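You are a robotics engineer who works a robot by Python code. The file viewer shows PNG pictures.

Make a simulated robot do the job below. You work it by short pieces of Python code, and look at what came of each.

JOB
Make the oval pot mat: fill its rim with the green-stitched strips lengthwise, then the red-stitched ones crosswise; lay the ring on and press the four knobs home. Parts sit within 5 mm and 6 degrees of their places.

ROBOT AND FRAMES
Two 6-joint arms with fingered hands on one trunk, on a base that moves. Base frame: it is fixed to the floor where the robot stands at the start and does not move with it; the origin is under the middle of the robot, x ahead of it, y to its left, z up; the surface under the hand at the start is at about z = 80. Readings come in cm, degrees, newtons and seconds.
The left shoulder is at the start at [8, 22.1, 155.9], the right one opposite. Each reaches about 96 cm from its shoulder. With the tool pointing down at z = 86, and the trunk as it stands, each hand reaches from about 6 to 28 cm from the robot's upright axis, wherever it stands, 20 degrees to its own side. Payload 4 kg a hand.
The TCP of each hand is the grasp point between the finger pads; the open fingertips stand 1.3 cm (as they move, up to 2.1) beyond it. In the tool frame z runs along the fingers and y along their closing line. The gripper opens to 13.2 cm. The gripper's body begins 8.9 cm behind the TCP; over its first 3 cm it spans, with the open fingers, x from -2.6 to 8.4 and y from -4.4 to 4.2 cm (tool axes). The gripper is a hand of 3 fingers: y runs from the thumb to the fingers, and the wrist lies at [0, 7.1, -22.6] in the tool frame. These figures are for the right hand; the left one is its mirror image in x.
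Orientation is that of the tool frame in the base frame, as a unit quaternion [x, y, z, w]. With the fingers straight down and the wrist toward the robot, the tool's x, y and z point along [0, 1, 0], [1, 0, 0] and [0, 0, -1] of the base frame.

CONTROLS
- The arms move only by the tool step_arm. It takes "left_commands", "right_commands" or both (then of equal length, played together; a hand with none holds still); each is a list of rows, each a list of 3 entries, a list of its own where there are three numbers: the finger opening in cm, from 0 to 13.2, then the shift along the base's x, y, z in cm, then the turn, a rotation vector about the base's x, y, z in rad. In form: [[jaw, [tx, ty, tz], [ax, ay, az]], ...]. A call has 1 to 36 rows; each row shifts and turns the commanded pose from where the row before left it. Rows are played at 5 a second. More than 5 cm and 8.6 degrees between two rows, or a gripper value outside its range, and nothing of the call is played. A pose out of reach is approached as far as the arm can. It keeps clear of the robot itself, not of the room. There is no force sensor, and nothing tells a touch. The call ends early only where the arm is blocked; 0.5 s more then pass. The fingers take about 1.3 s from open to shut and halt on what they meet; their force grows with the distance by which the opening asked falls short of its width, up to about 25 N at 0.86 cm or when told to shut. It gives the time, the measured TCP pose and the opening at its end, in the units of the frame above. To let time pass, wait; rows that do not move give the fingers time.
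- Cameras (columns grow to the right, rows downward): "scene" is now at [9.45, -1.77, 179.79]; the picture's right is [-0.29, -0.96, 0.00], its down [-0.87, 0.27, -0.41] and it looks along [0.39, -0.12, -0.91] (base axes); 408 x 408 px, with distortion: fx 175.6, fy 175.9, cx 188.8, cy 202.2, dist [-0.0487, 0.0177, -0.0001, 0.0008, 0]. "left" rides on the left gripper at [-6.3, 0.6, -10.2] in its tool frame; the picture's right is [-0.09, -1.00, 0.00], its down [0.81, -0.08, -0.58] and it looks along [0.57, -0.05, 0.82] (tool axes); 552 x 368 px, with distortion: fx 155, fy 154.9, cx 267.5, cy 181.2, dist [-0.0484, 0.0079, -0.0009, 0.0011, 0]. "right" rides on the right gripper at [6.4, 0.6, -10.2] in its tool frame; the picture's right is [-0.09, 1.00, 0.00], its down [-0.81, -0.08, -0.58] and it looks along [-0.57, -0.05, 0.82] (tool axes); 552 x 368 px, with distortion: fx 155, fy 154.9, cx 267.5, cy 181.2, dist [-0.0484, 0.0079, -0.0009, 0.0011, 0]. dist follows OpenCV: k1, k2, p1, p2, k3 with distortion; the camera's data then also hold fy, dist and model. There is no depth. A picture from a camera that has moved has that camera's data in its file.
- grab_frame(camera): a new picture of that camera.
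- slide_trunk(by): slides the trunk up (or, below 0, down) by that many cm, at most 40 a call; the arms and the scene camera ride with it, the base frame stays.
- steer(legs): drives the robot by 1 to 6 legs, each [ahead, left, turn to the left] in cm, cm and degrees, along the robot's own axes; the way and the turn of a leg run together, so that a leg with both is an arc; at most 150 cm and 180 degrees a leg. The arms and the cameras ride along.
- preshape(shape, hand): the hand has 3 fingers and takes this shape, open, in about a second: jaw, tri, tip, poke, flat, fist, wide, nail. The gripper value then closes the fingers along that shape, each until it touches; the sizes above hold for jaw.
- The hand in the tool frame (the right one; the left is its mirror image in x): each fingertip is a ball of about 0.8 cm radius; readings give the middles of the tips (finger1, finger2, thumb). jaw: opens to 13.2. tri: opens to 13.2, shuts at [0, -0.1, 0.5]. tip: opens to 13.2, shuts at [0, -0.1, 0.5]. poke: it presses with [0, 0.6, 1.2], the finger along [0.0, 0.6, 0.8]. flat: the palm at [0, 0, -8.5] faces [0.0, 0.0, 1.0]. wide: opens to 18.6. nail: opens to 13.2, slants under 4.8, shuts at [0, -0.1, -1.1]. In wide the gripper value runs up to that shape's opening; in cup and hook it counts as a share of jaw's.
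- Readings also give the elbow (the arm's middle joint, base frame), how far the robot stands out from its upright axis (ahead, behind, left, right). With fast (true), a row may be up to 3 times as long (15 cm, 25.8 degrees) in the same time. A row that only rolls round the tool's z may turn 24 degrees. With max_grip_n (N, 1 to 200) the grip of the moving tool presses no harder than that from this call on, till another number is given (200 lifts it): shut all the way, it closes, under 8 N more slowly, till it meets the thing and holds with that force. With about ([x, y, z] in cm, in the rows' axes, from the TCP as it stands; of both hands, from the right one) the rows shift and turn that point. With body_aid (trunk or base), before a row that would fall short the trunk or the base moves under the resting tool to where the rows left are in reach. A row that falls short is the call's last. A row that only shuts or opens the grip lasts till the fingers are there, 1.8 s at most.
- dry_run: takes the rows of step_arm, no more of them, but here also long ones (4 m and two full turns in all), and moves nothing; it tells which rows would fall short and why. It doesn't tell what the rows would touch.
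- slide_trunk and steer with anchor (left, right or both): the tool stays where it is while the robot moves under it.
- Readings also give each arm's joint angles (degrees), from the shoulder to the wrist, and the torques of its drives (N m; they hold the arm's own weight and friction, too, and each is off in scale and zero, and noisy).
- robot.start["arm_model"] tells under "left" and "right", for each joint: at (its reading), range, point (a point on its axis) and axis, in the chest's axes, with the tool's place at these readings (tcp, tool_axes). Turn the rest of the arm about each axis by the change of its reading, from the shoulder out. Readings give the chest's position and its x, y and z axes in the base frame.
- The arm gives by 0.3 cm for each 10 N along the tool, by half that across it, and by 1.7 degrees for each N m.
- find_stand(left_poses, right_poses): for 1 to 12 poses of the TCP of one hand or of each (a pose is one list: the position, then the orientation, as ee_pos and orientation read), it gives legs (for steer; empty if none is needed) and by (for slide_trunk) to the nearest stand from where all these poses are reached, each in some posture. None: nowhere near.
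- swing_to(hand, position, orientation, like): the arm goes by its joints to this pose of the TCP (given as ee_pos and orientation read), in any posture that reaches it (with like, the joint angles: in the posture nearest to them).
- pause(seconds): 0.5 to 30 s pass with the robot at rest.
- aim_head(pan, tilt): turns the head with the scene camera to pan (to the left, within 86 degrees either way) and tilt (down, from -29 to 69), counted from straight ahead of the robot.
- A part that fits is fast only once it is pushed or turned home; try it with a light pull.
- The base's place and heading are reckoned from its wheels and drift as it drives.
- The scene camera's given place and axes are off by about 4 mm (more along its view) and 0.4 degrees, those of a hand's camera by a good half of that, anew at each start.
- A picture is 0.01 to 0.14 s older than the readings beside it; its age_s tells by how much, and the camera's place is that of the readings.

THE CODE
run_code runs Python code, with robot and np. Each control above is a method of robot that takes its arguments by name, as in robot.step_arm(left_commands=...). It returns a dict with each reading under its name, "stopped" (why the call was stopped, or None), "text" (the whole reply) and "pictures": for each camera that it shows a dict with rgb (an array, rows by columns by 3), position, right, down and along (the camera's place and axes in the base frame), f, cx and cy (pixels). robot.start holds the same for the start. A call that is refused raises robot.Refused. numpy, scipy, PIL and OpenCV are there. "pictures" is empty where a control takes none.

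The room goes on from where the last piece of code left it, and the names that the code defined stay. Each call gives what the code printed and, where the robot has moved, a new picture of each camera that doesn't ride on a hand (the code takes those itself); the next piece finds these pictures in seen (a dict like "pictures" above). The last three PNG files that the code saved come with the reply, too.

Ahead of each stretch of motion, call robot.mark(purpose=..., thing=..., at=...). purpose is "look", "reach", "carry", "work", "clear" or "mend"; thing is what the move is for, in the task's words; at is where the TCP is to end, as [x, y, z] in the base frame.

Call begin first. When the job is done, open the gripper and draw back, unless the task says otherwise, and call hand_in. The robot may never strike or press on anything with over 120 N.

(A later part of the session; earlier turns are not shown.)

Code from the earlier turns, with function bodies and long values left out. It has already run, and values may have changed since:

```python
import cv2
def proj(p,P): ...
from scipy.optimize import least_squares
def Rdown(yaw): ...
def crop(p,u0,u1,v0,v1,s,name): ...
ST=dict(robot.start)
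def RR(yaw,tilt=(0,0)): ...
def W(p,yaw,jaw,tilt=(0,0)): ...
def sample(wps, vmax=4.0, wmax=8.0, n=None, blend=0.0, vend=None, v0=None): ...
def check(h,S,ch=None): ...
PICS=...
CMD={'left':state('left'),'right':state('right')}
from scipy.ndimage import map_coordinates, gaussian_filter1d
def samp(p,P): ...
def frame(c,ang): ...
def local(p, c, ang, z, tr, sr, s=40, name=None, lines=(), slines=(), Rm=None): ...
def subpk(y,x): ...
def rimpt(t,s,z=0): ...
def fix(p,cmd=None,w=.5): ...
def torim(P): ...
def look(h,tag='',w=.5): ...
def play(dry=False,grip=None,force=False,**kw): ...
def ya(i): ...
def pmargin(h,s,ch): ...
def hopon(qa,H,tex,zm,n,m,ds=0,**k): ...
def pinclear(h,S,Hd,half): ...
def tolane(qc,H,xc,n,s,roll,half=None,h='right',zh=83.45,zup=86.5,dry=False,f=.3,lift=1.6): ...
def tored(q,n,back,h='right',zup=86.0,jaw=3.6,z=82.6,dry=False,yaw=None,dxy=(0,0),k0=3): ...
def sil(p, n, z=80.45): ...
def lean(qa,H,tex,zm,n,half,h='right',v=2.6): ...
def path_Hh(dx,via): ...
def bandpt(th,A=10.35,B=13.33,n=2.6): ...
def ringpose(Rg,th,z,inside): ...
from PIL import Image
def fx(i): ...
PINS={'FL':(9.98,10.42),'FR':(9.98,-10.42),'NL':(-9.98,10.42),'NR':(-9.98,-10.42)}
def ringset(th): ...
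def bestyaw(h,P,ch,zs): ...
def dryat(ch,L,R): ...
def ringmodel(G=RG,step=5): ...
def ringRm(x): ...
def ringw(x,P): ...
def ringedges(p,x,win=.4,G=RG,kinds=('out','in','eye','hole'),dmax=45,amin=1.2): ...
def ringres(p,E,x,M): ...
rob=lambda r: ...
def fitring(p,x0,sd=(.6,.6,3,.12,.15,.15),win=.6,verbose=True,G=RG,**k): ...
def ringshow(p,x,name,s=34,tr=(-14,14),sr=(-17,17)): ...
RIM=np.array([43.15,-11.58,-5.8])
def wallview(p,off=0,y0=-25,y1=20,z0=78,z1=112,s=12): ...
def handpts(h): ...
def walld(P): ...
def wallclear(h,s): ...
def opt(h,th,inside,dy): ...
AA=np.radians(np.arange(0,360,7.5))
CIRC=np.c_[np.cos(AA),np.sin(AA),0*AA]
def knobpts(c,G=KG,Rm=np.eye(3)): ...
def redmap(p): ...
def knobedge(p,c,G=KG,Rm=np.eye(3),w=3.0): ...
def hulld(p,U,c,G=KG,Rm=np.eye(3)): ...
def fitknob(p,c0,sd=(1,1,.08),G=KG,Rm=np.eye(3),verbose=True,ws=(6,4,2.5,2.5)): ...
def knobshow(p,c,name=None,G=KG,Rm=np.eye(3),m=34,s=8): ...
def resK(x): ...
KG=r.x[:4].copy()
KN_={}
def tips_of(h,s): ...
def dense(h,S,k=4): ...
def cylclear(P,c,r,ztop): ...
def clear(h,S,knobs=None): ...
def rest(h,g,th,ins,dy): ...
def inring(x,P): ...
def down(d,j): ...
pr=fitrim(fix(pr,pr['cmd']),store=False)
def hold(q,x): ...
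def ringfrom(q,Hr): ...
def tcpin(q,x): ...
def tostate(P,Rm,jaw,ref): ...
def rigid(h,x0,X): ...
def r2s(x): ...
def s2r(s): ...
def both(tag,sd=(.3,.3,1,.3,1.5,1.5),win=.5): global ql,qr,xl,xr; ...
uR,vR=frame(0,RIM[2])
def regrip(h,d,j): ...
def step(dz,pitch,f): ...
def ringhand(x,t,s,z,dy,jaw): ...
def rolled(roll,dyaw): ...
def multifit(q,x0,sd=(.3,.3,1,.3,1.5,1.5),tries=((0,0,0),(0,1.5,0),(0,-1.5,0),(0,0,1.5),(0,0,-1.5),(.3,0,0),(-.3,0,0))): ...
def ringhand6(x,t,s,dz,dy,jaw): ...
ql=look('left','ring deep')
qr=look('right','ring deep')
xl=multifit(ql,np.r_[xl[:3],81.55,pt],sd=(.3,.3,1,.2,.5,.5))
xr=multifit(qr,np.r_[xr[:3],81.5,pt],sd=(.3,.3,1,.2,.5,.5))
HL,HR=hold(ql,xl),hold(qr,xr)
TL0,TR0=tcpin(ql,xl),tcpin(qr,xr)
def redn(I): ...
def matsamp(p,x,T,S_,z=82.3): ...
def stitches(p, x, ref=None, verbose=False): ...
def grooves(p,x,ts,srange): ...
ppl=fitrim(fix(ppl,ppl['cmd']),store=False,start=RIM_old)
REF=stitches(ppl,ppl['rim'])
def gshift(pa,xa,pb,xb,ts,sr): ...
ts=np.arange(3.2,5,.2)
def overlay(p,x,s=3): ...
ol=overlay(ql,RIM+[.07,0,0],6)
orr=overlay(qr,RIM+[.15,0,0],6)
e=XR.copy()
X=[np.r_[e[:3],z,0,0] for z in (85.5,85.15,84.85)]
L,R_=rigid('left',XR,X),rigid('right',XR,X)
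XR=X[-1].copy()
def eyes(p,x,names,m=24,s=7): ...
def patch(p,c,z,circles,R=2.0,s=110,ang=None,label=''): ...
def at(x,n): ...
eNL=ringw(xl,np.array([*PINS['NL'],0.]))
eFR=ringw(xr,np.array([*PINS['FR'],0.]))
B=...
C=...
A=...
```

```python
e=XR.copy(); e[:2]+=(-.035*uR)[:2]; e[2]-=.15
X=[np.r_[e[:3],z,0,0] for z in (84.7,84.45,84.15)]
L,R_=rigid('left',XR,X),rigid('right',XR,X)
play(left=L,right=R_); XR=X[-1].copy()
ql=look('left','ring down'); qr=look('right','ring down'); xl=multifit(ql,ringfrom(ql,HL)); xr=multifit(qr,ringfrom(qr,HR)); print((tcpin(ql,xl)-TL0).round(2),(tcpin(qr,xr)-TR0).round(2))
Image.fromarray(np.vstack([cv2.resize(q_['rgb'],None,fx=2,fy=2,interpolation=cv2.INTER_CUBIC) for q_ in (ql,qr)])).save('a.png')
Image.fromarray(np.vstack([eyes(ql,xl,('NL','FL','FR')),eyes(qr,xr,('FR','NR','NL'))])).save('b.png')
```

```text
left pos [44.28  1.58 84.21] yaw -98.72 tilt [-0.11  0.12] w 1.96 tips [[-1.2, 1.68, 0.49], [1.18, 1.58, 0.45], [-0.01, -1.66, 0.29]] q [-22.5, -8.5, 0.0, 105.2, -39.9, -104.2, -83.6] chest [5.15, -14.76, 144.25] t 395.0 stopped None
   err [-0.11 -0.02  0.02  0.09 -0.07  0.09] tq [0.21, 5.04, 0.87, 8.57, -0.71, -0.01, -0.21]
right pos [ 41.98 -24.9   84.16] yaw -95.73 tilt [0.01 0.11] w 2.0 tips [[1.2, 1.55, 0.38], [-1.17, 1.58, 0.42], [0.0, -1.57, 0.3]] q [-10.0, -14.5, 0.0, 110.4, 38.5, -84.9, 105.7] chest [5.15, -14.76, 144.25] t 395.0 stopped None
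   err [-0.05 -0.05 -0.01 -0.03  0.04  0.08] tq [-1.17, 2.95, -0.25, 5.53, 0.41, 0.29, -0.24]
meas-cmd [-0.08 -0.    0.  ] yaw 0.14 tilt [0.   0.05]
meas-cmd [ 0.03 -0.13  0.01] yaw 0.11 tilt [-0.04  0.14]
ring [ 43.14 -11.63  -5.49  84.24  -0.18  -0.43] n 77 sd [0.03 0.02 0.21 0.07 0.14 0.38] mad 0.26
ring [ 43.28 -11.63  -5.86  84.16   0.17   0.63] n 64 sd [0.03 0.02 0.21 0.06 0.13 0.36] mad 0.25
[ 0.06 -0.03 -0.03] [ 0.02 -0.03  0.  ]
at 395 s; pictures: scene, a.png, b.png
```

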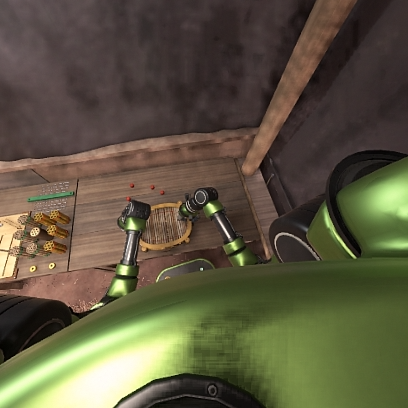

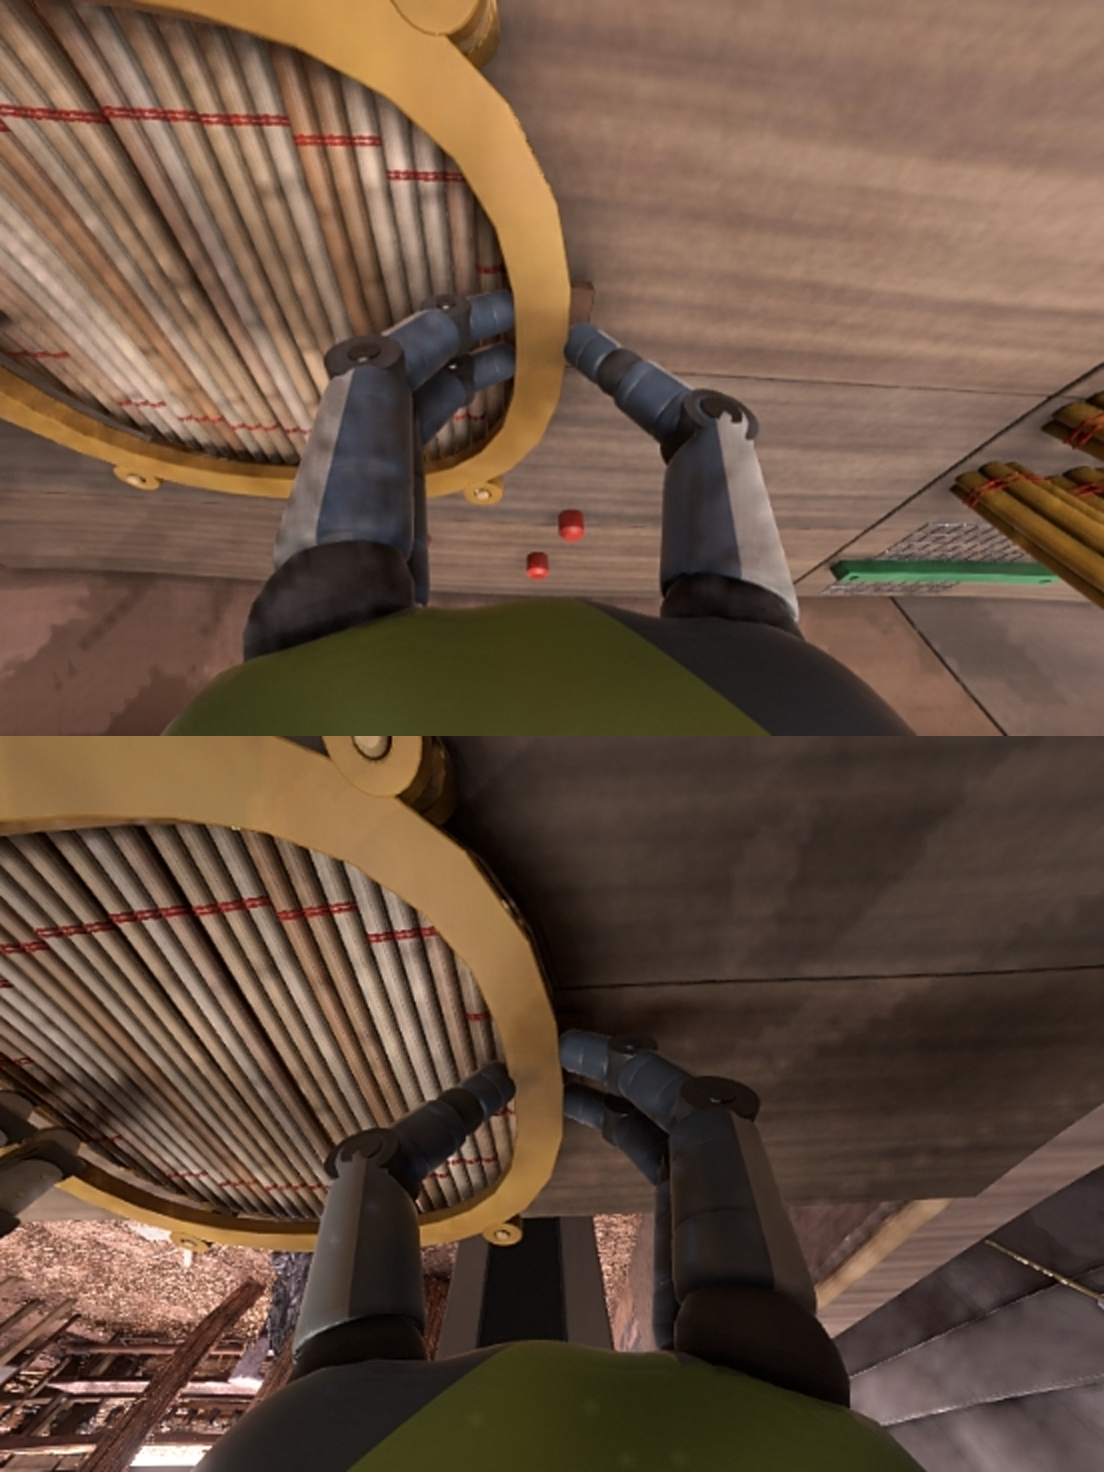

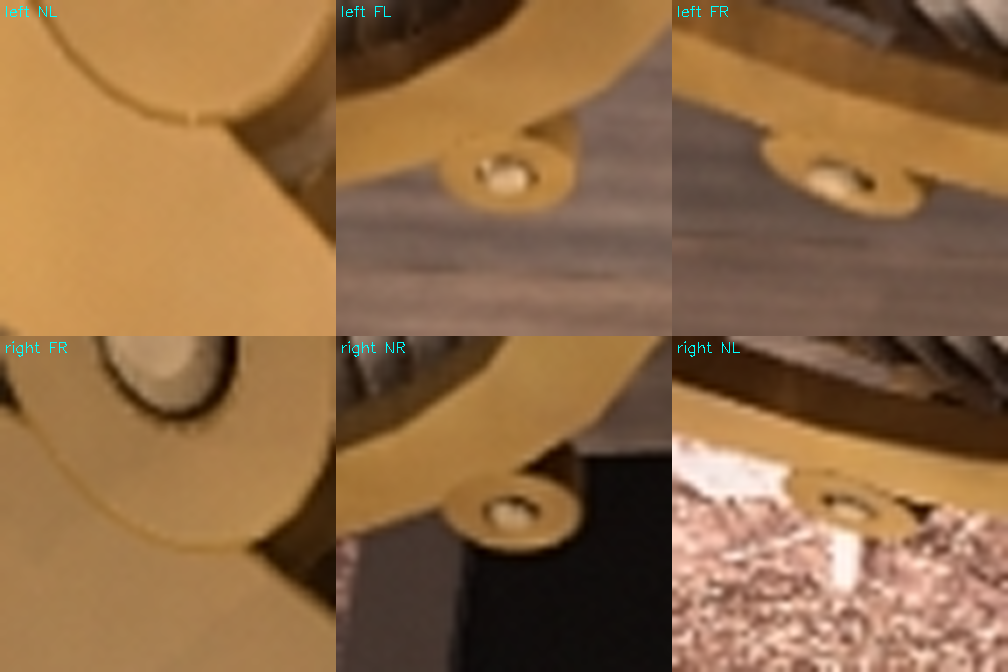

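```python
X=[np.r_[XR[:3],z,0,0] for z in (83.93,83.78)]
L,R_=rigid('left',XR,X),rigid('right',XR,X); L=np.vstack([L,L[-1]]); R_=np.vstack([R_,R_[-1]]); L[-1,6]=R_[-1,6]=3.2
play(left=L,right=R_); XR=X[-1].copy()
ql=look('left','ring laid'); qr=look('right','ring laid'); xl=multifit(ql,np.r_[xl[:3],83.15,0,0]); xr=multifit(qr,np.r_[xr[:3],83.15,0,0])
Image.fromarray(np.vstack([cv2.resize(q_['rgb'],None,fx=2,fy=2,interpolation=cv2.INTER_CUBIC) for q_ in (ql,qr)])).save('a.png')
Image.fromarray(np.vstack([eyes(ql,xl,('NL','FL','FR')),eyes(qr,xr,('FR','NR','NL'))])).save('b.png')
```

```text
left pos [44.34  1.73 83.85] yaw -98.83 tilt [-0.11  0.12] w 3.19 tips [[-1.16, 2.38, 0.45], [1.25, 2.45, 0.49], [0.03, -2.47, 0.42]] q [-22.6, -8.5, 0.0, 104.6, -39.8, -103.7, -83.2] chest [5.12, -14.77, 144.25] t 397.1 stopped None
   err [-0.05  0.13  0.03 -0.02 -0.07  0.09] tq [-0.36, 4.58, 0.62, 8.44, -0.53, -0.2, -0.15]
right pos [ 42.06 -24.9   83.79] yaw -95.73 tilt [0.01 0.11] w 3.25 tips [[1.23, 2.39, 0.47], [-1.18, 2.38, 0.49], [0.02, -2.58, 0.42]] q [-9.9, -14.4, 0.0, 109.7, 38.5, -84.4, 105.3] chest [5.12, -14.77, 144.25] t 397.1 stopped None
   err [ 0.03 -0.05 -0.01 -0.03  0.04  0.08] tq [-1.37, 3.32, 0.38, 5.31, 0.4, 0.24, -0.25]
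meas-cmd [-0.11  0.05  0.02] yaw -0.0 tilt [-0.05  0.13]
meas-cmd [ 0.1  -0.11 -0.03] yaw 0.01 tilt [-0.01  0.15]
ring [ 43.11 -11.58  -5.7   83.29  -0.36  -0.77] n 92 sd [0.03 0.02 0.15 0.05 0.11 0.33] mad 0.29
ring [ 43.28 -11.64  -5.86  83.24  -0.     0.39] n 84 sd [0.02 0.02 0.15 0.04 0.1  0.3 ] mad 0.31
at 397 s; pictures: scene, a.png, b.png
```

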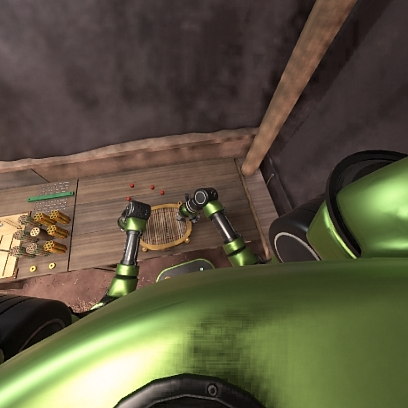

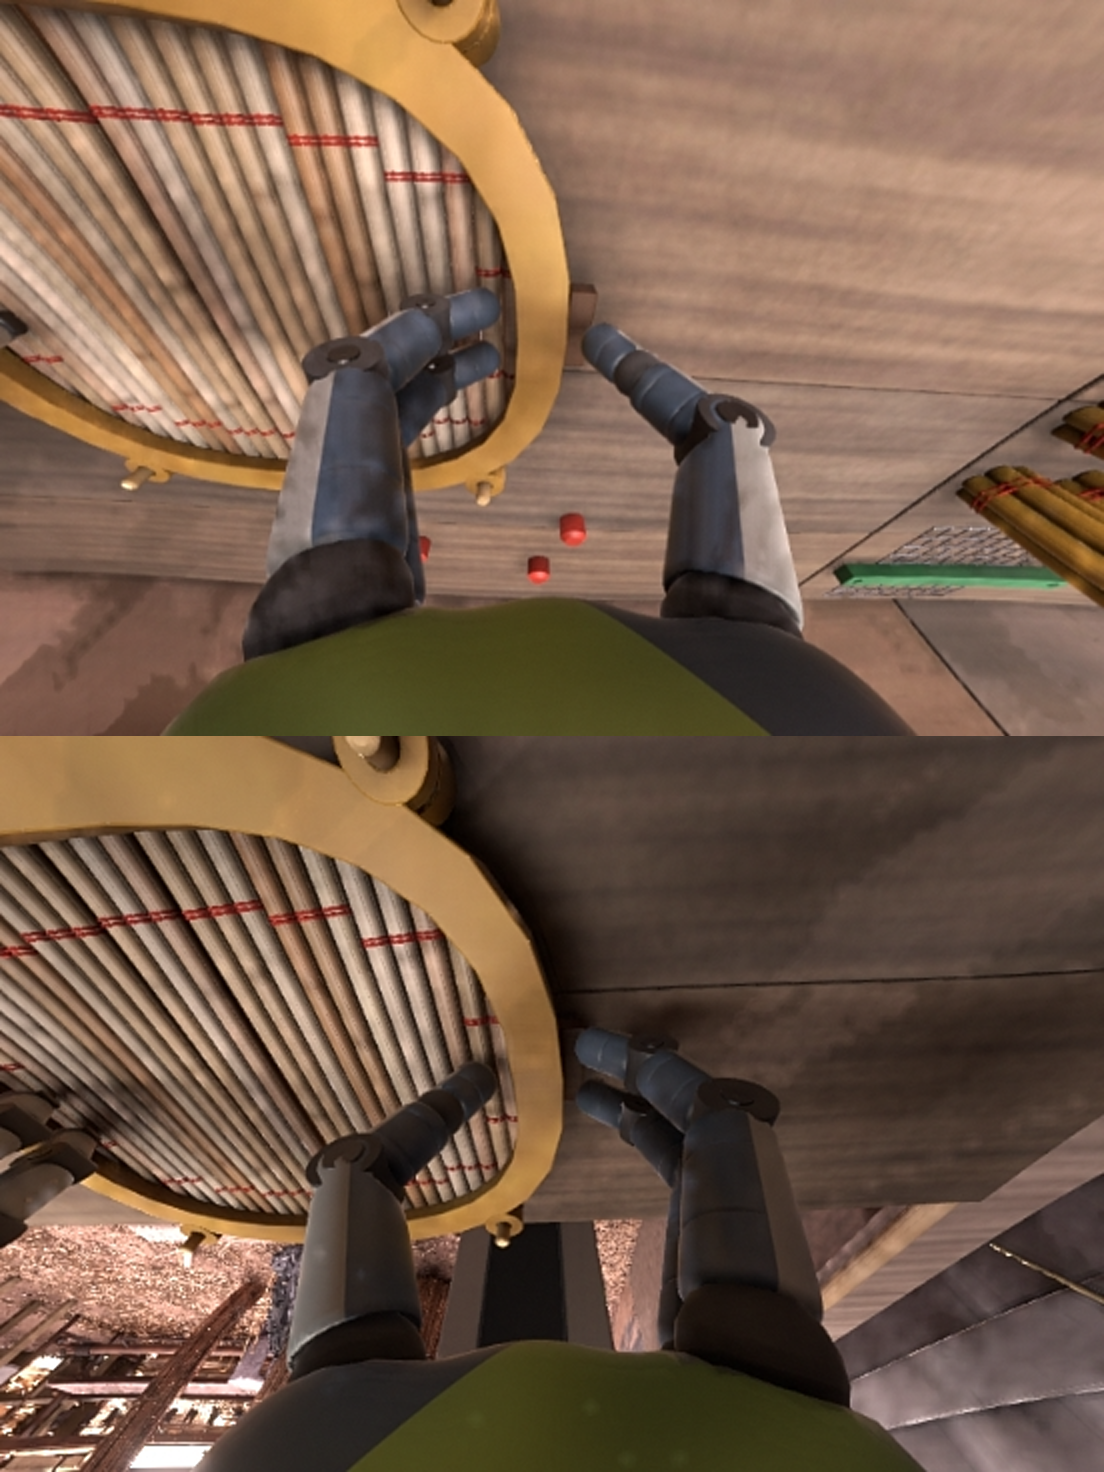

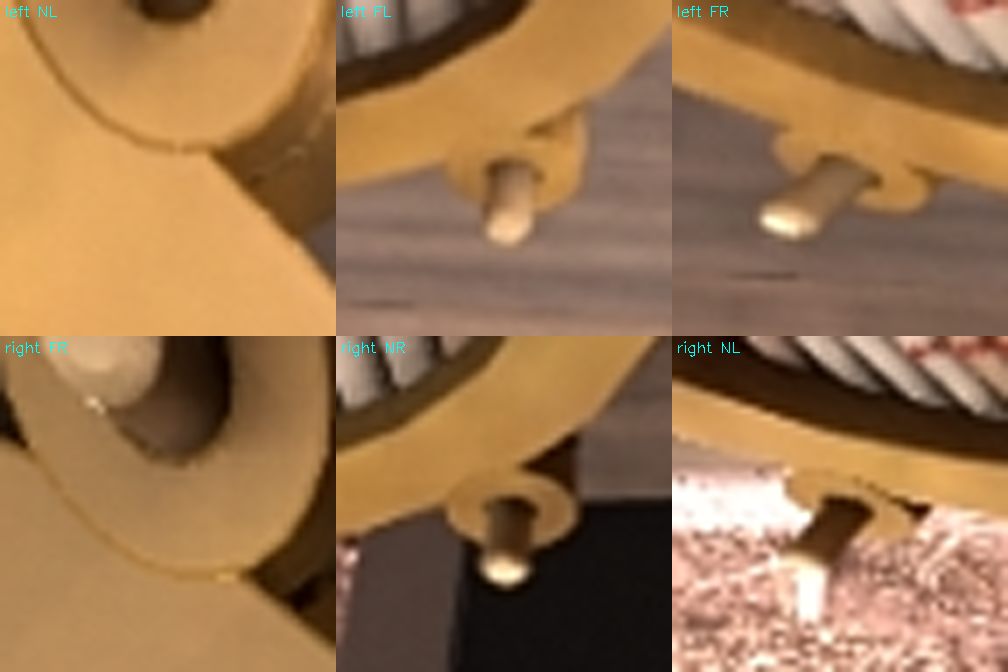

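```python
RIML=np.r_[xl[:3]]; RIMR=np.r_[xr[:3]]; RIM=np.array([43.2,-11.61,-5.78]); ZR=83.25
pu=[p for p in PICS if p['tag']=='ring up']; pul,pur=[fix(p,p['cmd']) for p in pu]
KL={n:fitknob(pul,KN_[n],G=KG) for n in('K1','K3','K4')}; KR={n:fitknob(pur,KN_[n],G=KG) for n in('K3','K4')}
KN_.update(K1=np.array([64.48,3.39,80.1]),K2=np.array([72.38,.09,80.1]),K3=np.array([67.9,-11.08,80.1]),K4=np.array([62.88,-15.55,80.1]))
ch=np.array(ST['chest position'])
for h,n,pin in(('left','K1','NL'),('left','K2','FL'),('right','K3','NR'),('right','K4','FR')):
    print(h,n,pin,[(y,round(pmargin(h,W([*KN_[n][:2],81.7],y,3),ch)[0]),round(min(pmargin(h,W(rimpt(*PINS[pin],z),y,3),ch)[0] for z in(84.5,87.5)))) for y in(-100,-110,-120,-130,-140,-150)])
def overknob(c,yaw,z,jaw,dy=.27): return W(np.array([c[0],c[1],z])-dy*RR(yaw)[:,1],yaw,jaw)
def toknob(h,c,yaw,z,zup=86.5,jaw=3.2,n=None,lift=2.0):
    a=CMD[h].copy(); g=overknob(c,yaw,z,jaw); w0=a.copy(); w0[2]+=lift; w1=a+(g-a)*.18; w1[2]=zup; w2=a+(g-a)*.72; w2[2]=zup-.1; w3=g.copy(); w3[2]=83.7
    S=sample([a,w0,w1,w2,w3,g],vmax=3.6,blend=1.5,n=n); S[:,6]=jaw; return S
SL=toknob('left',KN_['K1'],-128,81.75); SR=toknob('right',KN_['K3'],-105,81.68); n=max(len(SL),len(SR))
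SL=toknob('left',KN_['K1'],-128,81.75,n=n); SR=toknob('right',KN_['K3'],-105,81.68,n=n); print(n); print(SL.round(1)); clear('left',SL); clear('right',SR); play(dry=True,left=SL,right=SR);
```

```text
knob [64.56  3.42 79.98] n 48 sd [0.02 0.03 0.07] px 0.32
knob [ 67.74 -11.2   80.08] n 48 sd [0.02 0.04 0.06] px 0.08
knob [ 62.66 -15.62  80.19] n 48 sd [0.01 0.05 0.06] px 0.16
knob [ 67.93 -11.16  80.16] n 48 sd [0.02 0.07 0.06] px 0.10
knob [ 62.86 -15.58  80.11] n 48 sd [0.04 0.06 0.06] px 0.10
left K1 NL [(-100, 28, 1), (-110, 33, 7), (-120, 39, 14), (-130, 45, 21), (-140, 50, 22), (-150, 39, 21)]
left K2 FL [(-100, -50, 9), (-110, 27, 15), (-120, 36, 21), (-130, 42, 28), (-140, 46, 34), (-150, 46, 39)]
right K3 NR [(-100, 39, 22), (-110, 44, 21), (-120, 45, 20), (-130, 31, 10), (-140, 17, -6), (-150, 0, 6)]
right K4 FR [(-100, 45, 29), (-110, 51, 35), (-120, 43, 40), (-130, 31, 30), (-140, 18, 19), (-150, 3, 6)]
11
[[  44.4    1.6   85.   -98.8   -0.     0.     3.2]
 [  46.4    1.8   86.2 -101.7   -0.     0.     3.2]
 [  48.9    2.    86.5 -105.4   -0.     0.     3.2]
 [  51.5    2.3   86.5 -109.    -0.     0.     3.2]
 [  54.     2.6   86.4 -112.7   -0.     0.     3.2]
 [  56.6    2.8   86.4 -116.4   -0.     0.     3.2]
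 [  59.1    3.1   86.2 -120.    -0.     0.     3.2]
 [  61.5    3.3   85.2 -123.4   -0.     0.     3.2]
 [  63.8    3.5   84.1 -126.7   -0.     0.     3.2]
 [  64.6    3.6   82.5 -128.     0.     0.     3.2]
 [  64.6    3.6   81.8 -128.     0.     0.     3.2]]
left wall 10.7 knobs {'K1': np.float64(0.5), 'K2': np.float64(6.3), 'K3': np.float64(9.4), 'K4': np.float64(12.2)} pins 1.4
right wall 2.5 knobs {'K1': np.float64(8.4), 'K2': np.float64(4.7), 'K3': np.float64(0.5), 'K4': np.float64(1.1)} pins 0.6
left margin 10 elbow min 71 q5 -105..-71 q6 -111..-85 maxstep 6
right margin 29 elbow min 43 q5 -86..-58 q6 107..117 maxstep 12
every row is in reach
left fingertips at the last pose, as now bent (base frame): [[62.1, 2.5, 81.2], [64.0, 1.0, 81.2], [66.1, 5.6, 81.3]]
right fingertips at the last pose, as now bent (base frame): [[68.5, -13.5, 81.1], [66.1, -12.9, 81.1], [68.6, -8.4, 81.2]]
at 397 s; pictures: scene
```

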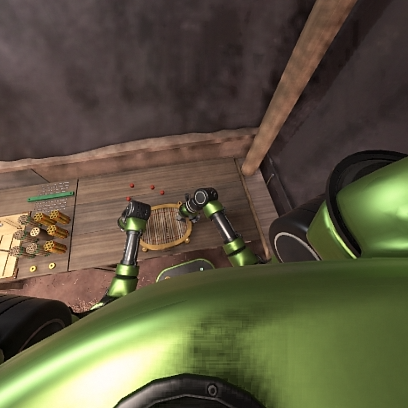

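```python
KN_['K3']=np.array([67.9,-11.12,80.1])
def toknob(h,c,yaw,z,zup=86.9,jaw=3.2,n=None,lift=2.4):
    a=CMD[h].copy(); g=overknob(c,yaw,z,jaw); w0=a.copy(); w0[2]+=lift; w1=a+(g-a)*.2; w1[2]=max(zup,w0[2]); w2=a+(g-a)*.7; w2[2]=zup-.1; w3=g.copy(); w3[2]=84.3; g1=g.copy(); g1[2]+=.7
    S=np.vstack([sample([a,w0,w1,w2,w3,g1],vmax=3.5,blend=1.3,n=n),g]); S[:,6]=jaw; return S
SR=toknob('right',KN_['K3'],-105,81.68); n=len(SR)-1; SL=toknob('left',KN_['K1'],-128,81.75,n=n); print(n); clear('left',SL); clear('right',SR)
robot.mark(purpose='reach',thing='knobs',at=[float(v) for v in SR[-1][:3]])
play(left=SL,right=SR)
ql=look('left','knob'); qr=look('right','knob')
cl=fitknob(ql,KN_['K1'],G=KG,sd=(.5,.5,.15)); cr=fitknob(qr,KN_['K3'],G=KG,sd=(.5,.5,.15))
def ktool(q,c): return q['tcp'][1].T@(c-q['tcp'][0])
print(ktool(ql,cl).round(2),ktool(qr,cr).round(2))
Image.fromarray(np.hstack([knobshow(ql,cl,G=KG,m=45,s=7),knobshow(qr,cr,G=KG,m=45,s=7)])).save('a.png')
```

```text
12
left wall 10.6 knobs {'K1': np.float64(0.5), 'K2': np.float64(6.3), 'K3': np.float64(9.4), 'K4': np.float64(12.2)} pins 1.6
right wall 2.1 knobs {'K1': np.float64(8.4), 'K2': np.float64(4.8), 'K3': np.float64(0.5), 'K4': np.float64(1.2)} pins 1.0
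left pos [64.59  3.76 81.57] yaw -127.81 tilt [0.18 0.18] w 3.12 tips [[-1.19, 2.43, 0.62], [1.25, 2.45, 0.49], [0.03, -2.47, 0.42]] q [-10.9, 15.4, 0.0, 73.1, -37.2, -71.9, -110.2] chest [5.57, -14.67, 144.27] t 400.3 stopped None
   err [-0.06  0.16 -0.18  0.19  0.18  0.18] tq [-0.72, 11.78, 0.57, 9.57, -0.7, 0.27, -0.14]
right pos [ 68.   -10.78  81.52] yaw -104.70 tilt [-0.36 -0.07] w 3.25 tips [[1.23, 2.39, 0.47], [-1.18, 2.38, 0.49], [0.02, -2.58, 0.42]] q [-20.1, 32.8, 0.0, 45.9, 37.7, -59.3, 110.3] chest [5.57, -14.67, 144.27] t 400.3 stopped None
   err [ 0.03  0.08 -0.16  0.3  -0.36 -0.07] tq [-0.43, 13.81, 0.37, 5.25, 0.43, 0.21, -0.31]
meas-cmd [-0.16  0.16 -0.12] yaw 0.13 tilt [0.13 0.15]
meas-cmd [ 0.06 -0.05 -0.18] yaw 0.37 tilt [-0.35  0.02]
knob [64.57  3.32 80.09] n 47 sd [0.03 0.02 0.05] px 0.12
knob [ 67.88 -11.02  80.3 ] n 43 sd [0.03 0.01 0.05] px 0.14
[0.23 0.28 1.6 ] [-0.08  0.16  1.29]
at 400 s; pictures: scene, a.png
```

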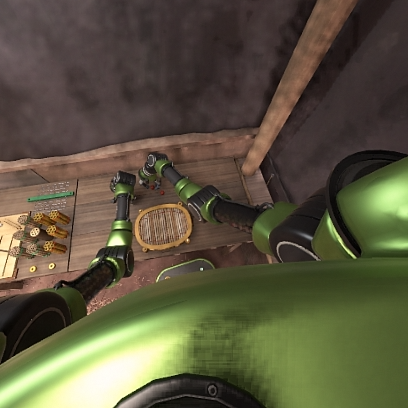

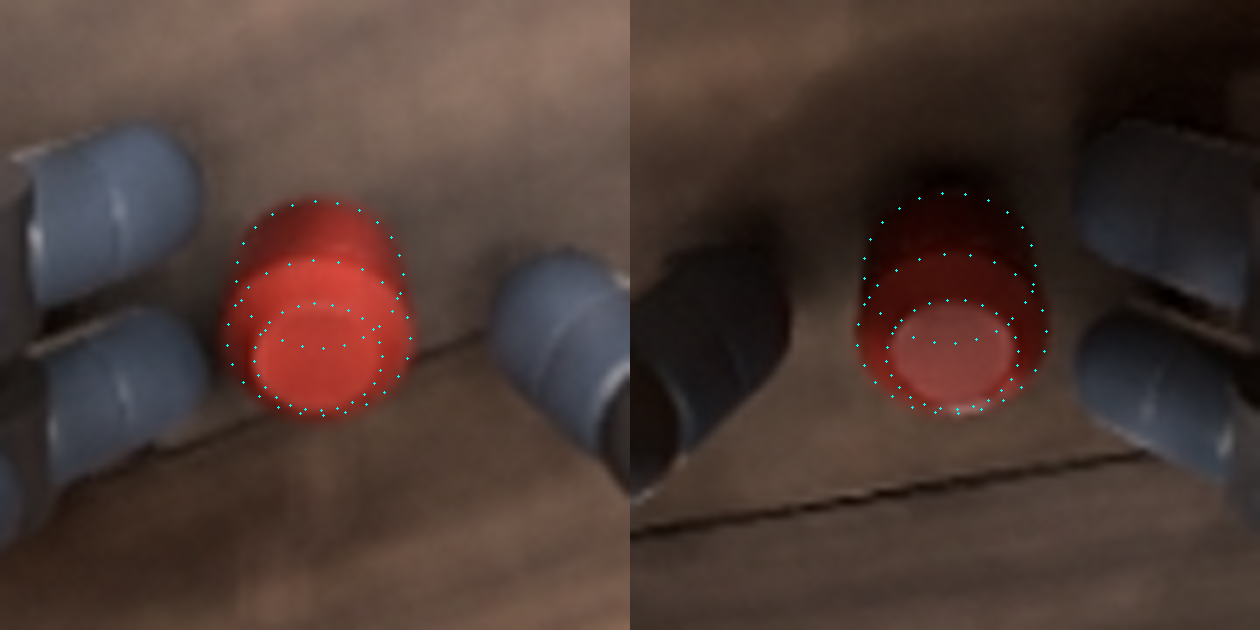

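```python
def ongrip(h,dx,dy,dz,j=1.1):
    d=CMD[h].copy(); Rm=RR(d[3]); d[:3]+=dx*Rm[:,0]+dy*Rm[:,1]+[0,0,dz]; a=d.copy(); a[6]=2.4; b=d.copy(); b[6]=j; return np.array([a,b])
play(left=ongrip('left',.17,0,.12),right=ongrip('right',-.17,-.11,.18),grip=200)
ql=look('left','knob held'); qr=look('right','knob held')
cl=fitknob(ql,cl,G=KG,sd=(.5,.5,.15)); cr=fitknob(qr,cr,G=KG,sd=(.5,.5,.15)); print(ktool(ql,cl).round(2),ktool(qr,cr).round(2),ql['meas'].round(2),qr['meas'].round(2))
Image.fromarray(np.hstack([knobshow(ql,cl,G=KG,m=30,s=11),knobshow(qr,cr,G=KG,m=30,s=11)])).save('a.png')
Image.fromarray(np.hstack([crop(ql,235,295,140,200,11,None),crop(qr,243,303,140,200,11,None)])).save('b.png')
```

```text
left pos [64.75  3.67 81.64] yaw -127.81 tilt [0.18 0.18] w 1.71 tips [[-1.16, 1.38, 0.53], [1.11, 1.49, 0.36], [0.02, -1.43, 0.23]] q [-11.0, 15.6, 0.0, 72.9, -37.2, -72.1, -110.1] chest [5.55, -14.67, 144.27] t 401.9 stopped None
   err [-0.03  0.17 -0.23  0.19  0.18  0.18] tq [-0.76, 11.25, 0.65, 9.54, -0.61, 0.2, -0.13]
right pos [ 67.94 -10.82  81.68] yaw -104.70 tilt [-0.36 -0.07] w 1.68 tips [[1.17, 1.39, 0.34], [-1.16, 1.49, 0.53], [0.02, -1.37, 0.2]] q [-20.2, 32.3, 0.0, 47.0, 37.4, -59.7, 110.9] chest [5.55, -14.67, 144.27] t 401.9 stopped None
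   err [ 0.11 -0.11 -0.18  0.3  -0.36 -0.07] tq [-0.97, 14.19, 0.46, 4.73, 0.44, 0.22, -0.22]
meas-cmd [-0.13  0.2  -0.14] yaw 0.13 tilt [0.12 0.16]
meas-cmd [ 0.11 -0.07 -0.15] yaw 0.38 tilt [-0.29 -0.03]
knob [64.49  3.39 80.29] n 23 sd [0.04 0.02 0.07] px 0.16
knob [ 67.91 -11.04  80.42] n 25 sd [0.05 0.02 0.08] px 0.30
[-0.04  0.3   1.51] [0.1  0.27 1.37] [64.65  3.69 81.73] [ 67.94 -10.78  81.71]
at 402 s; pictures: scene, a.png, b.png
```

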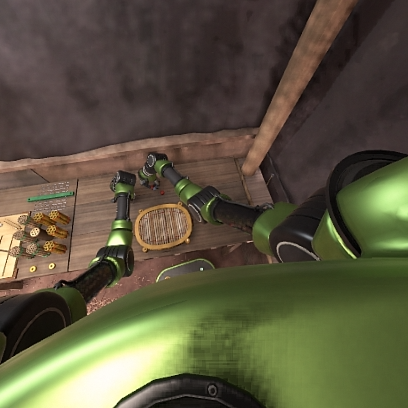

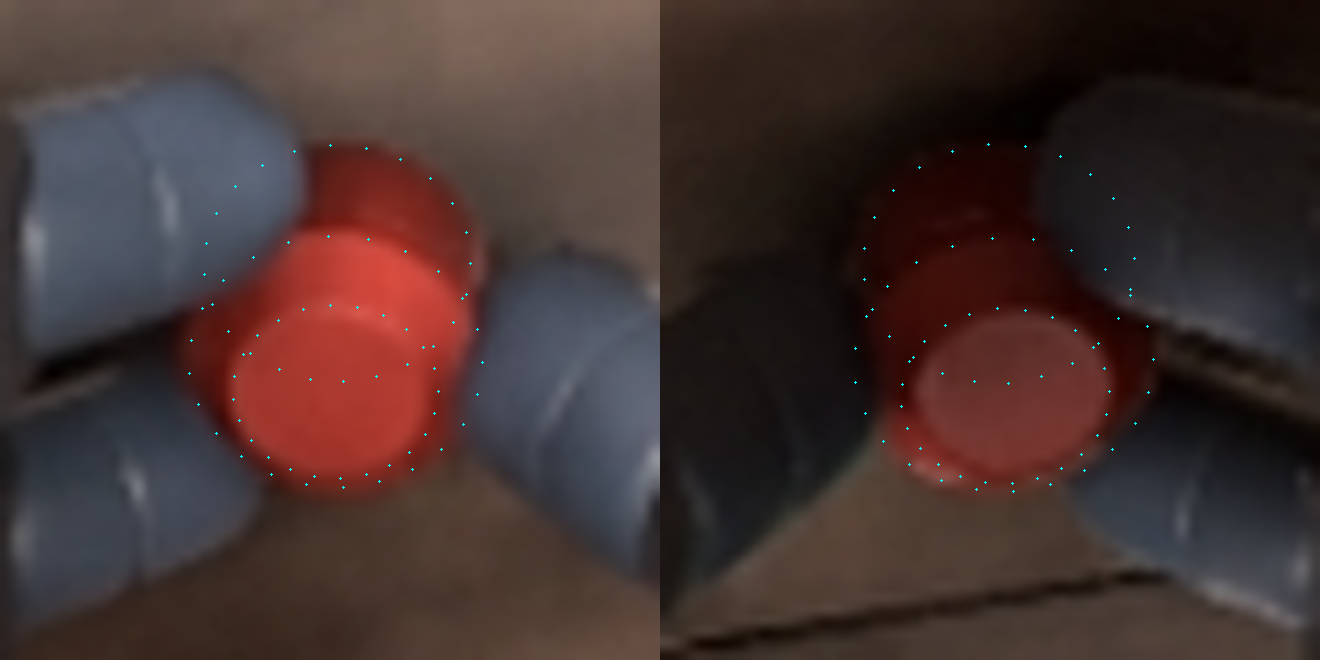

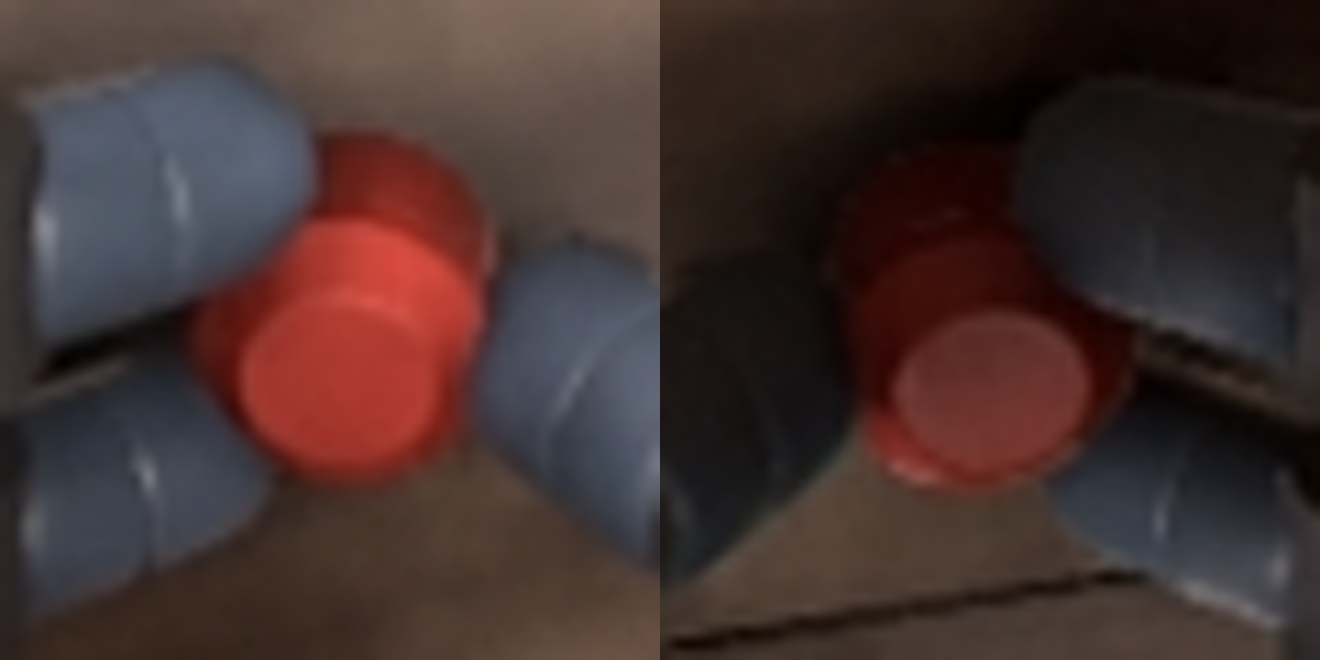

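```python
def toolsamp(q,P): return samp(q,q['tcp'][0]+P@q['tcp'][1].T)
def circfit(q,c,r,angs,kind,w=.22,fixr=True,it=3):
    # circle in a plane square to the tool axis; c in tool axes
    c=np.array(c,float); X=np.arange(-w-.16,w+.16,.02)
    for k in range(it):
        pts=[]
        for a in np.radians(angs):
            n=np.array([np.cos(a),np.sin(a),0]); I=toolsamp(q,c+(r+X)[:,None]*n)
            if np.isnan(I).any() or (I[np.abs(X)<w][:,2]>I[np.abs(X)<w][:,0]*.97).any(): continue
            if kind=='sil':
                b=I[-4:].mean(0); g=I[:,0]*b[1]/b[0]-I[:,1]; g=-gaussian_filter1d(g,2.5,order=1)
            else:
                L_=np.log(I+12); g=np.linalg.norm(gaussian_filter1d(L_,2.5,order=1,axis=0),axis=1)
            m=np.abs(X)<w; x0,amp=subpk(g[m],X[m])
            if amp>0: pts.append(np.r_[c[:2]+(r+x0)*n[:2],amp])
        pts=np.array(pts); wt=np.sqrt(np.minimum(pts[:,2]/np.median(pts[:,2]),1.5))
        f=lambda x: np.r_[rob((np.linalg.norm(pts[:,:2]-x[:2],axis=1)-x[2])/.025)*wt,(x[2]-r)/(.003 if fixr else .2)]
        x=least_squares(f,np.r_[c[:2],r]).x; c[:2]=x[:2]; r=x[2]
    return c,r,len(pts)
def toolpatch(q,c,rs,R=1.6,s=130,label=''):
    sg=1 if q['cam']=='right' else -1; A_=np.arange(-R,R,1/s)+.5/s
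    P=np.array(c)+np.stack(np.broadcast_arrays(-sg*A_[:,None],sg*A_[None,:],0*A_[:,None]),-1); im=np.nan_to_num(toolsamp(q,P)); im=np.clip((np.clip(im,0,None)/np.percentile(im,98))**.7*240,0,255).astype(np.uint8).copy()
    for r_ in rs:
        for a_ in AA[::2]: cv2.circle(im,(int((R+r_*np.sin(a_))*s),int((R+r_*np.cos(a_))*s)),1,(0,255,255),-1)
    cv2.putText(im,label,(5,16),0,.5,(255,255,255),1); return im
def knobpose(q,zb,x0=0,y0=.28,show=None):
    a0=0 if q['cam']=='right' else 180
    ct,rt,n1=circfit(q,[x0,y0,zb-KG[3]],.70,np.arange(0,360,10),'edge',w=.16,fixr=False)
    cs,rs,n2=circfit(q,[x0,y0,zb-KG[1]],KG[0],a0+np.arange(-70,71,7),'edge',w=.14)
    cb,rb,n3=circfit(q,[x0,y0,zb],KG[0],a0+np.arange(-80,81,6),'sil')
    tl=np.degrees((ct-cb)[:2]/KG[3]); print(q['cam'],'top',ct.round(2),round(rt,2),n1,'shoulder',cs.round(2),n2,'bottom',cb.round(2),n3,'top leans to x,y',tl.round(1))
    if show is not None: show.append(np.hstack([toolpatch(q,ct,[rt],label='top'),toolpatch(q,cs,[rs],label='shoulder'),toolpatch(q,cb,[rb],label='bottom')]))
    return ct,cs,cb
pk=[fix(p,p['cmd']) for p in PICS if p['tag']=='knob'][-2:]; sh=[]
knobpose(pk[0],1.52,.17,.28,sh); knobpose(pk[1],1.47,-.17,.16,sh); Image.fromarray(np.vstack(sh)).save('a.png'); sh=[]
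KPL=knobpose(ql,1.58,0,.3,sh); KPR=knobpose(qr,1.58,0,.3,sh); Image.fromarray(np.vstack(sh)).save('b.png')
print(pk[0]['tcp'][1][:,2].round(3),pk[1]['tcp'][1][:,2].round(3))
```

```text
left top [ 0.2   0.32 -0.32] 0.69 34 shoulder [0.15 0.31 0.04] 21 bottom [0.18 0.31 1.52] 27 top leans to x,y [0.6 0.2]
right top [-0.15  0.17 -0.37] 0.67 35 shoulder [-0.13  0.15 -0.01] 19 bottom [-0.11  0.16  1.47] 27 top leans to x,y [-1.3  0.2]
left top [-0.02  0.35 -0.26] 0.7 35 shoulder [-0.04  0.35  0.1 ] 12 bottom [-0.02  0.24  1.58] 17 top leans to x,y [0.  3.3]
right top [ 0.02  0.35 -0.26] 0.67 33 shoulder [-0.01  0.31  0.1 ] 13 bottom [-0.02  0.22  1.58] 18 top leans to x,y [1.  4.1]
[-0.003  0.002 -1.   ] [-0.    -0.006 -1.   ]
at 402 s; pictures: a.png, b.png
```

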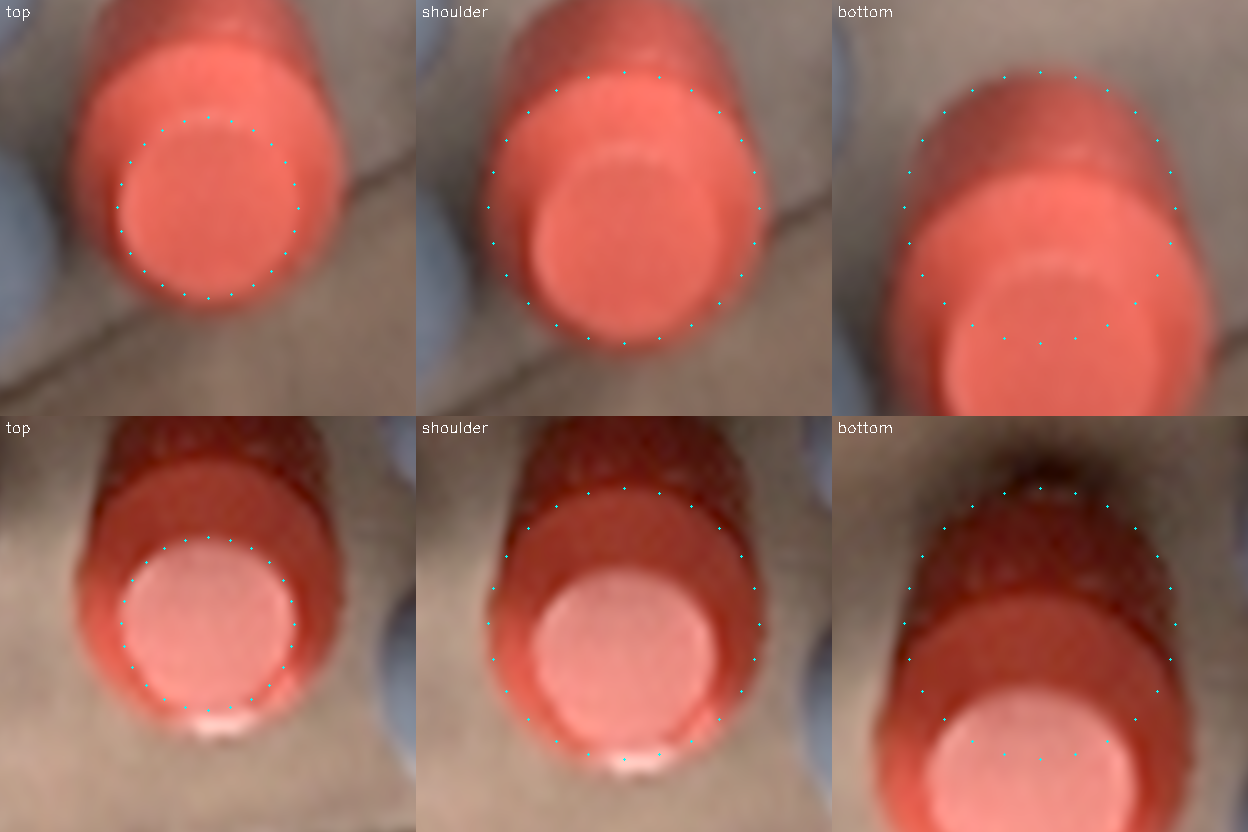

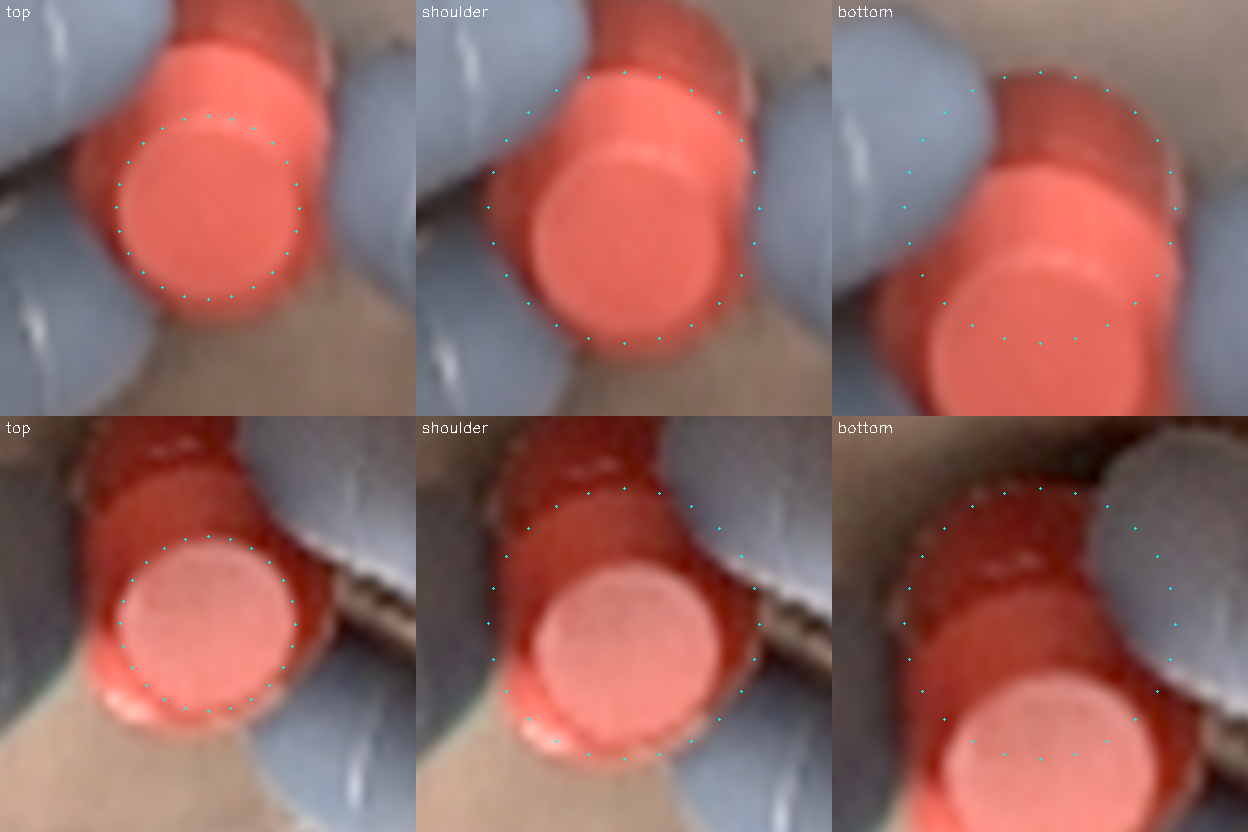

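```python
HK={'left':(np.array([-.02,.23,1.58]),(-.3,3.7)),'right':(np.array([-.03,.18,1.58]),(1.5,5.0))}
def kaxis(h): lx,ly=np.radians(HK[h][1]); a=np.array([np.tan(lx),np.tan(ly),-1]); return a/np.linalg.norm(a)
def knobhand(h,P,yaw,jaw=1.1):
    a=Rdown(yaw)@kaxis(h); axs=np.cross(a,[0,0,1]); tv=axs/np.linalg.norm(axs)*np.arcsin(np.linalg.norm(axs)); s=W([0,0,0],yaw,jaw,np.degrees(tv[:2])); s[:3]=np.array(P)-RR(yaw,s[4:6])@HK[h][0]; return s
def pinat(x,n,z): c=at(x,n); c[2]=z; return c
def topin(h,P,yaw,n=None,f=.22):
    a=CMD[h].copy(); g=knobhand(h,P,yaw,a[6]); w0=a.copy(); w0[2]+=2.6; w1=a+(g-a)*f; w1[2]=g[2]-.2; w2=a+(g-a)*.85; w2[2]=g[2]+.3; w2[3:6]=g[3:6]
    return sample([a,w0,w1,w2,g],vmax=3.6,blend=2.2,n=n)
PL,PR=pinat(RIML,'NL',87.5),pinat(RIMR,'NR',87.45)
SR=topin('right',PR,-105); SL=topin('left',PL,-130,n=len(SR)); print(len(SR),SL[-1].round(2),SR[-1].round(2))
rest_={k:KN_[k] for k in('K2','K4')}; clear('left',SL,rest_); clear('right',SR,rest_); assert check('left',SL) and check('right',SR)
robot.mark(purpose='carry',thing='knobs',at=[float(v) for v in SR[-1][:3]])
play(left=SL,right=SR)
ql=look('left','over pin'); qr=look('right','over pin')
Image.fromarray(np.vstack([cv2.resize(q_['rgb'],None,fx=2,fy=2,interpolation=cv2.INTER_CUBIC) for q_ in (ql,qr)])).save('a.png')
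sh=[]; KPL=knobpose(ql,1.58,-.02,.28,sh); KPR=knobpose(qr,1.58,0,.26,sh); Image.fromarray(np.vstack(sh)).save('b.png')
xl=fitring(ql,np.r_[RIML,83.27,0,0],sd=(.3,.3,1,.15,.3,.3)); xr=fitring(qr,np.r_[RIMR,83.24,0,0],sd=(.3,.3,1,.15,.3,.3))
```

```text
13 [  34.45    0.02   89.06 -130.     -2.64    2.61    1.1 ] [  32.36  -20.67   89.01 -105.     -5.22   -0.15    1.1 ]
left wall 10.4 knobs {'K2': np.float64(5.7), 'K4': np.float64(13.0)} pins 3.4
right wall 2.2 knobs {'K2': np.float64(5.9), 'K4': np.float64(2.0)} pins 3.3
left margin 19 elbow min 74 q5 -96..-73 q6 -117..-103 maxstep 8
right margin 19 elbow min 50 q5 -81..-62 q6 113..136 maxstep 14
left pos [34.01  0.21 88.93] yaw -130.02 tilt [-2.61  2.54] w 1.62 tips [[-1.25, 1.46, 0.32], [1.11, 1.49, 0.36], [-0.01, -1.4, 0.25]] q [-33.3, -26.6, 0.0, 128.0, -36.3, -95.5, -102.1] chest [5.11, -14.59, 144.31] t 405.2 stopped None
   err [-0.44  0.19 -0.13 -0.02  0.03 -0.07] tq [0.52, 0.07, 0.4, 10.18, -0.61, -0.04, -0.25]
right pos [ 32.44 -20.73  88.93] yaw -104.72 tilt [-5.1  -0.15] w 1.59 tips [[1.17, 1.39, 0.34], [-1.17, 1.38, 0.44], [-0.01, -1.35, 0.34]] q [-33.0, -26.8, 0.0, 127.9, 22.9, -74.1, 136.0] chest [5.11, -14.59, 144.31] t 405.2 stopped None
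   err [ 0.08 -0.06 -0.08  0.28  0.11  0.  ] tq [-0.62, 0.16, 0.3, 5.35, 0.33, 0.23, -0.11]
meas-cmd [-0.42  0.14 -0.06] yaw 0.0 tilt [-0.01 -0.13]
meas-cmd [ 0.07 -0.08 -0.1 ] yaw 0.27 tilt [0.11 0.  ]
left top [ 0.01  0.21 -0.26] 0.78 29 shoulder [-0.    0.29  0.1 ] 10 bottom [-0.01  0.2   1.58] 17 top leans to x,y [0.7 0.5]
right top [ 0.04  0.28 -0.26] 0.7 32 shoulder [0.15 0.27 0.1 ] 12 bottom [0.03 0.14 1.58] 19 top leans to x,y [0.3 4.2]
ring [ 43.2  -11.67  -5.7   83.35  -0.26   0.  ] n 78 sd [0.04 0.03 0.13 0.05 0.15 0.17] mad 0.22
ring [ 43.17 -11.72  -5.98  83.28   0.16  -0.06] n 69 sd [0.03 0.03 0.19 0.06 0.25 0.26] mad 0.43
at 405 s; pictures: scene, a.png, b.png
```

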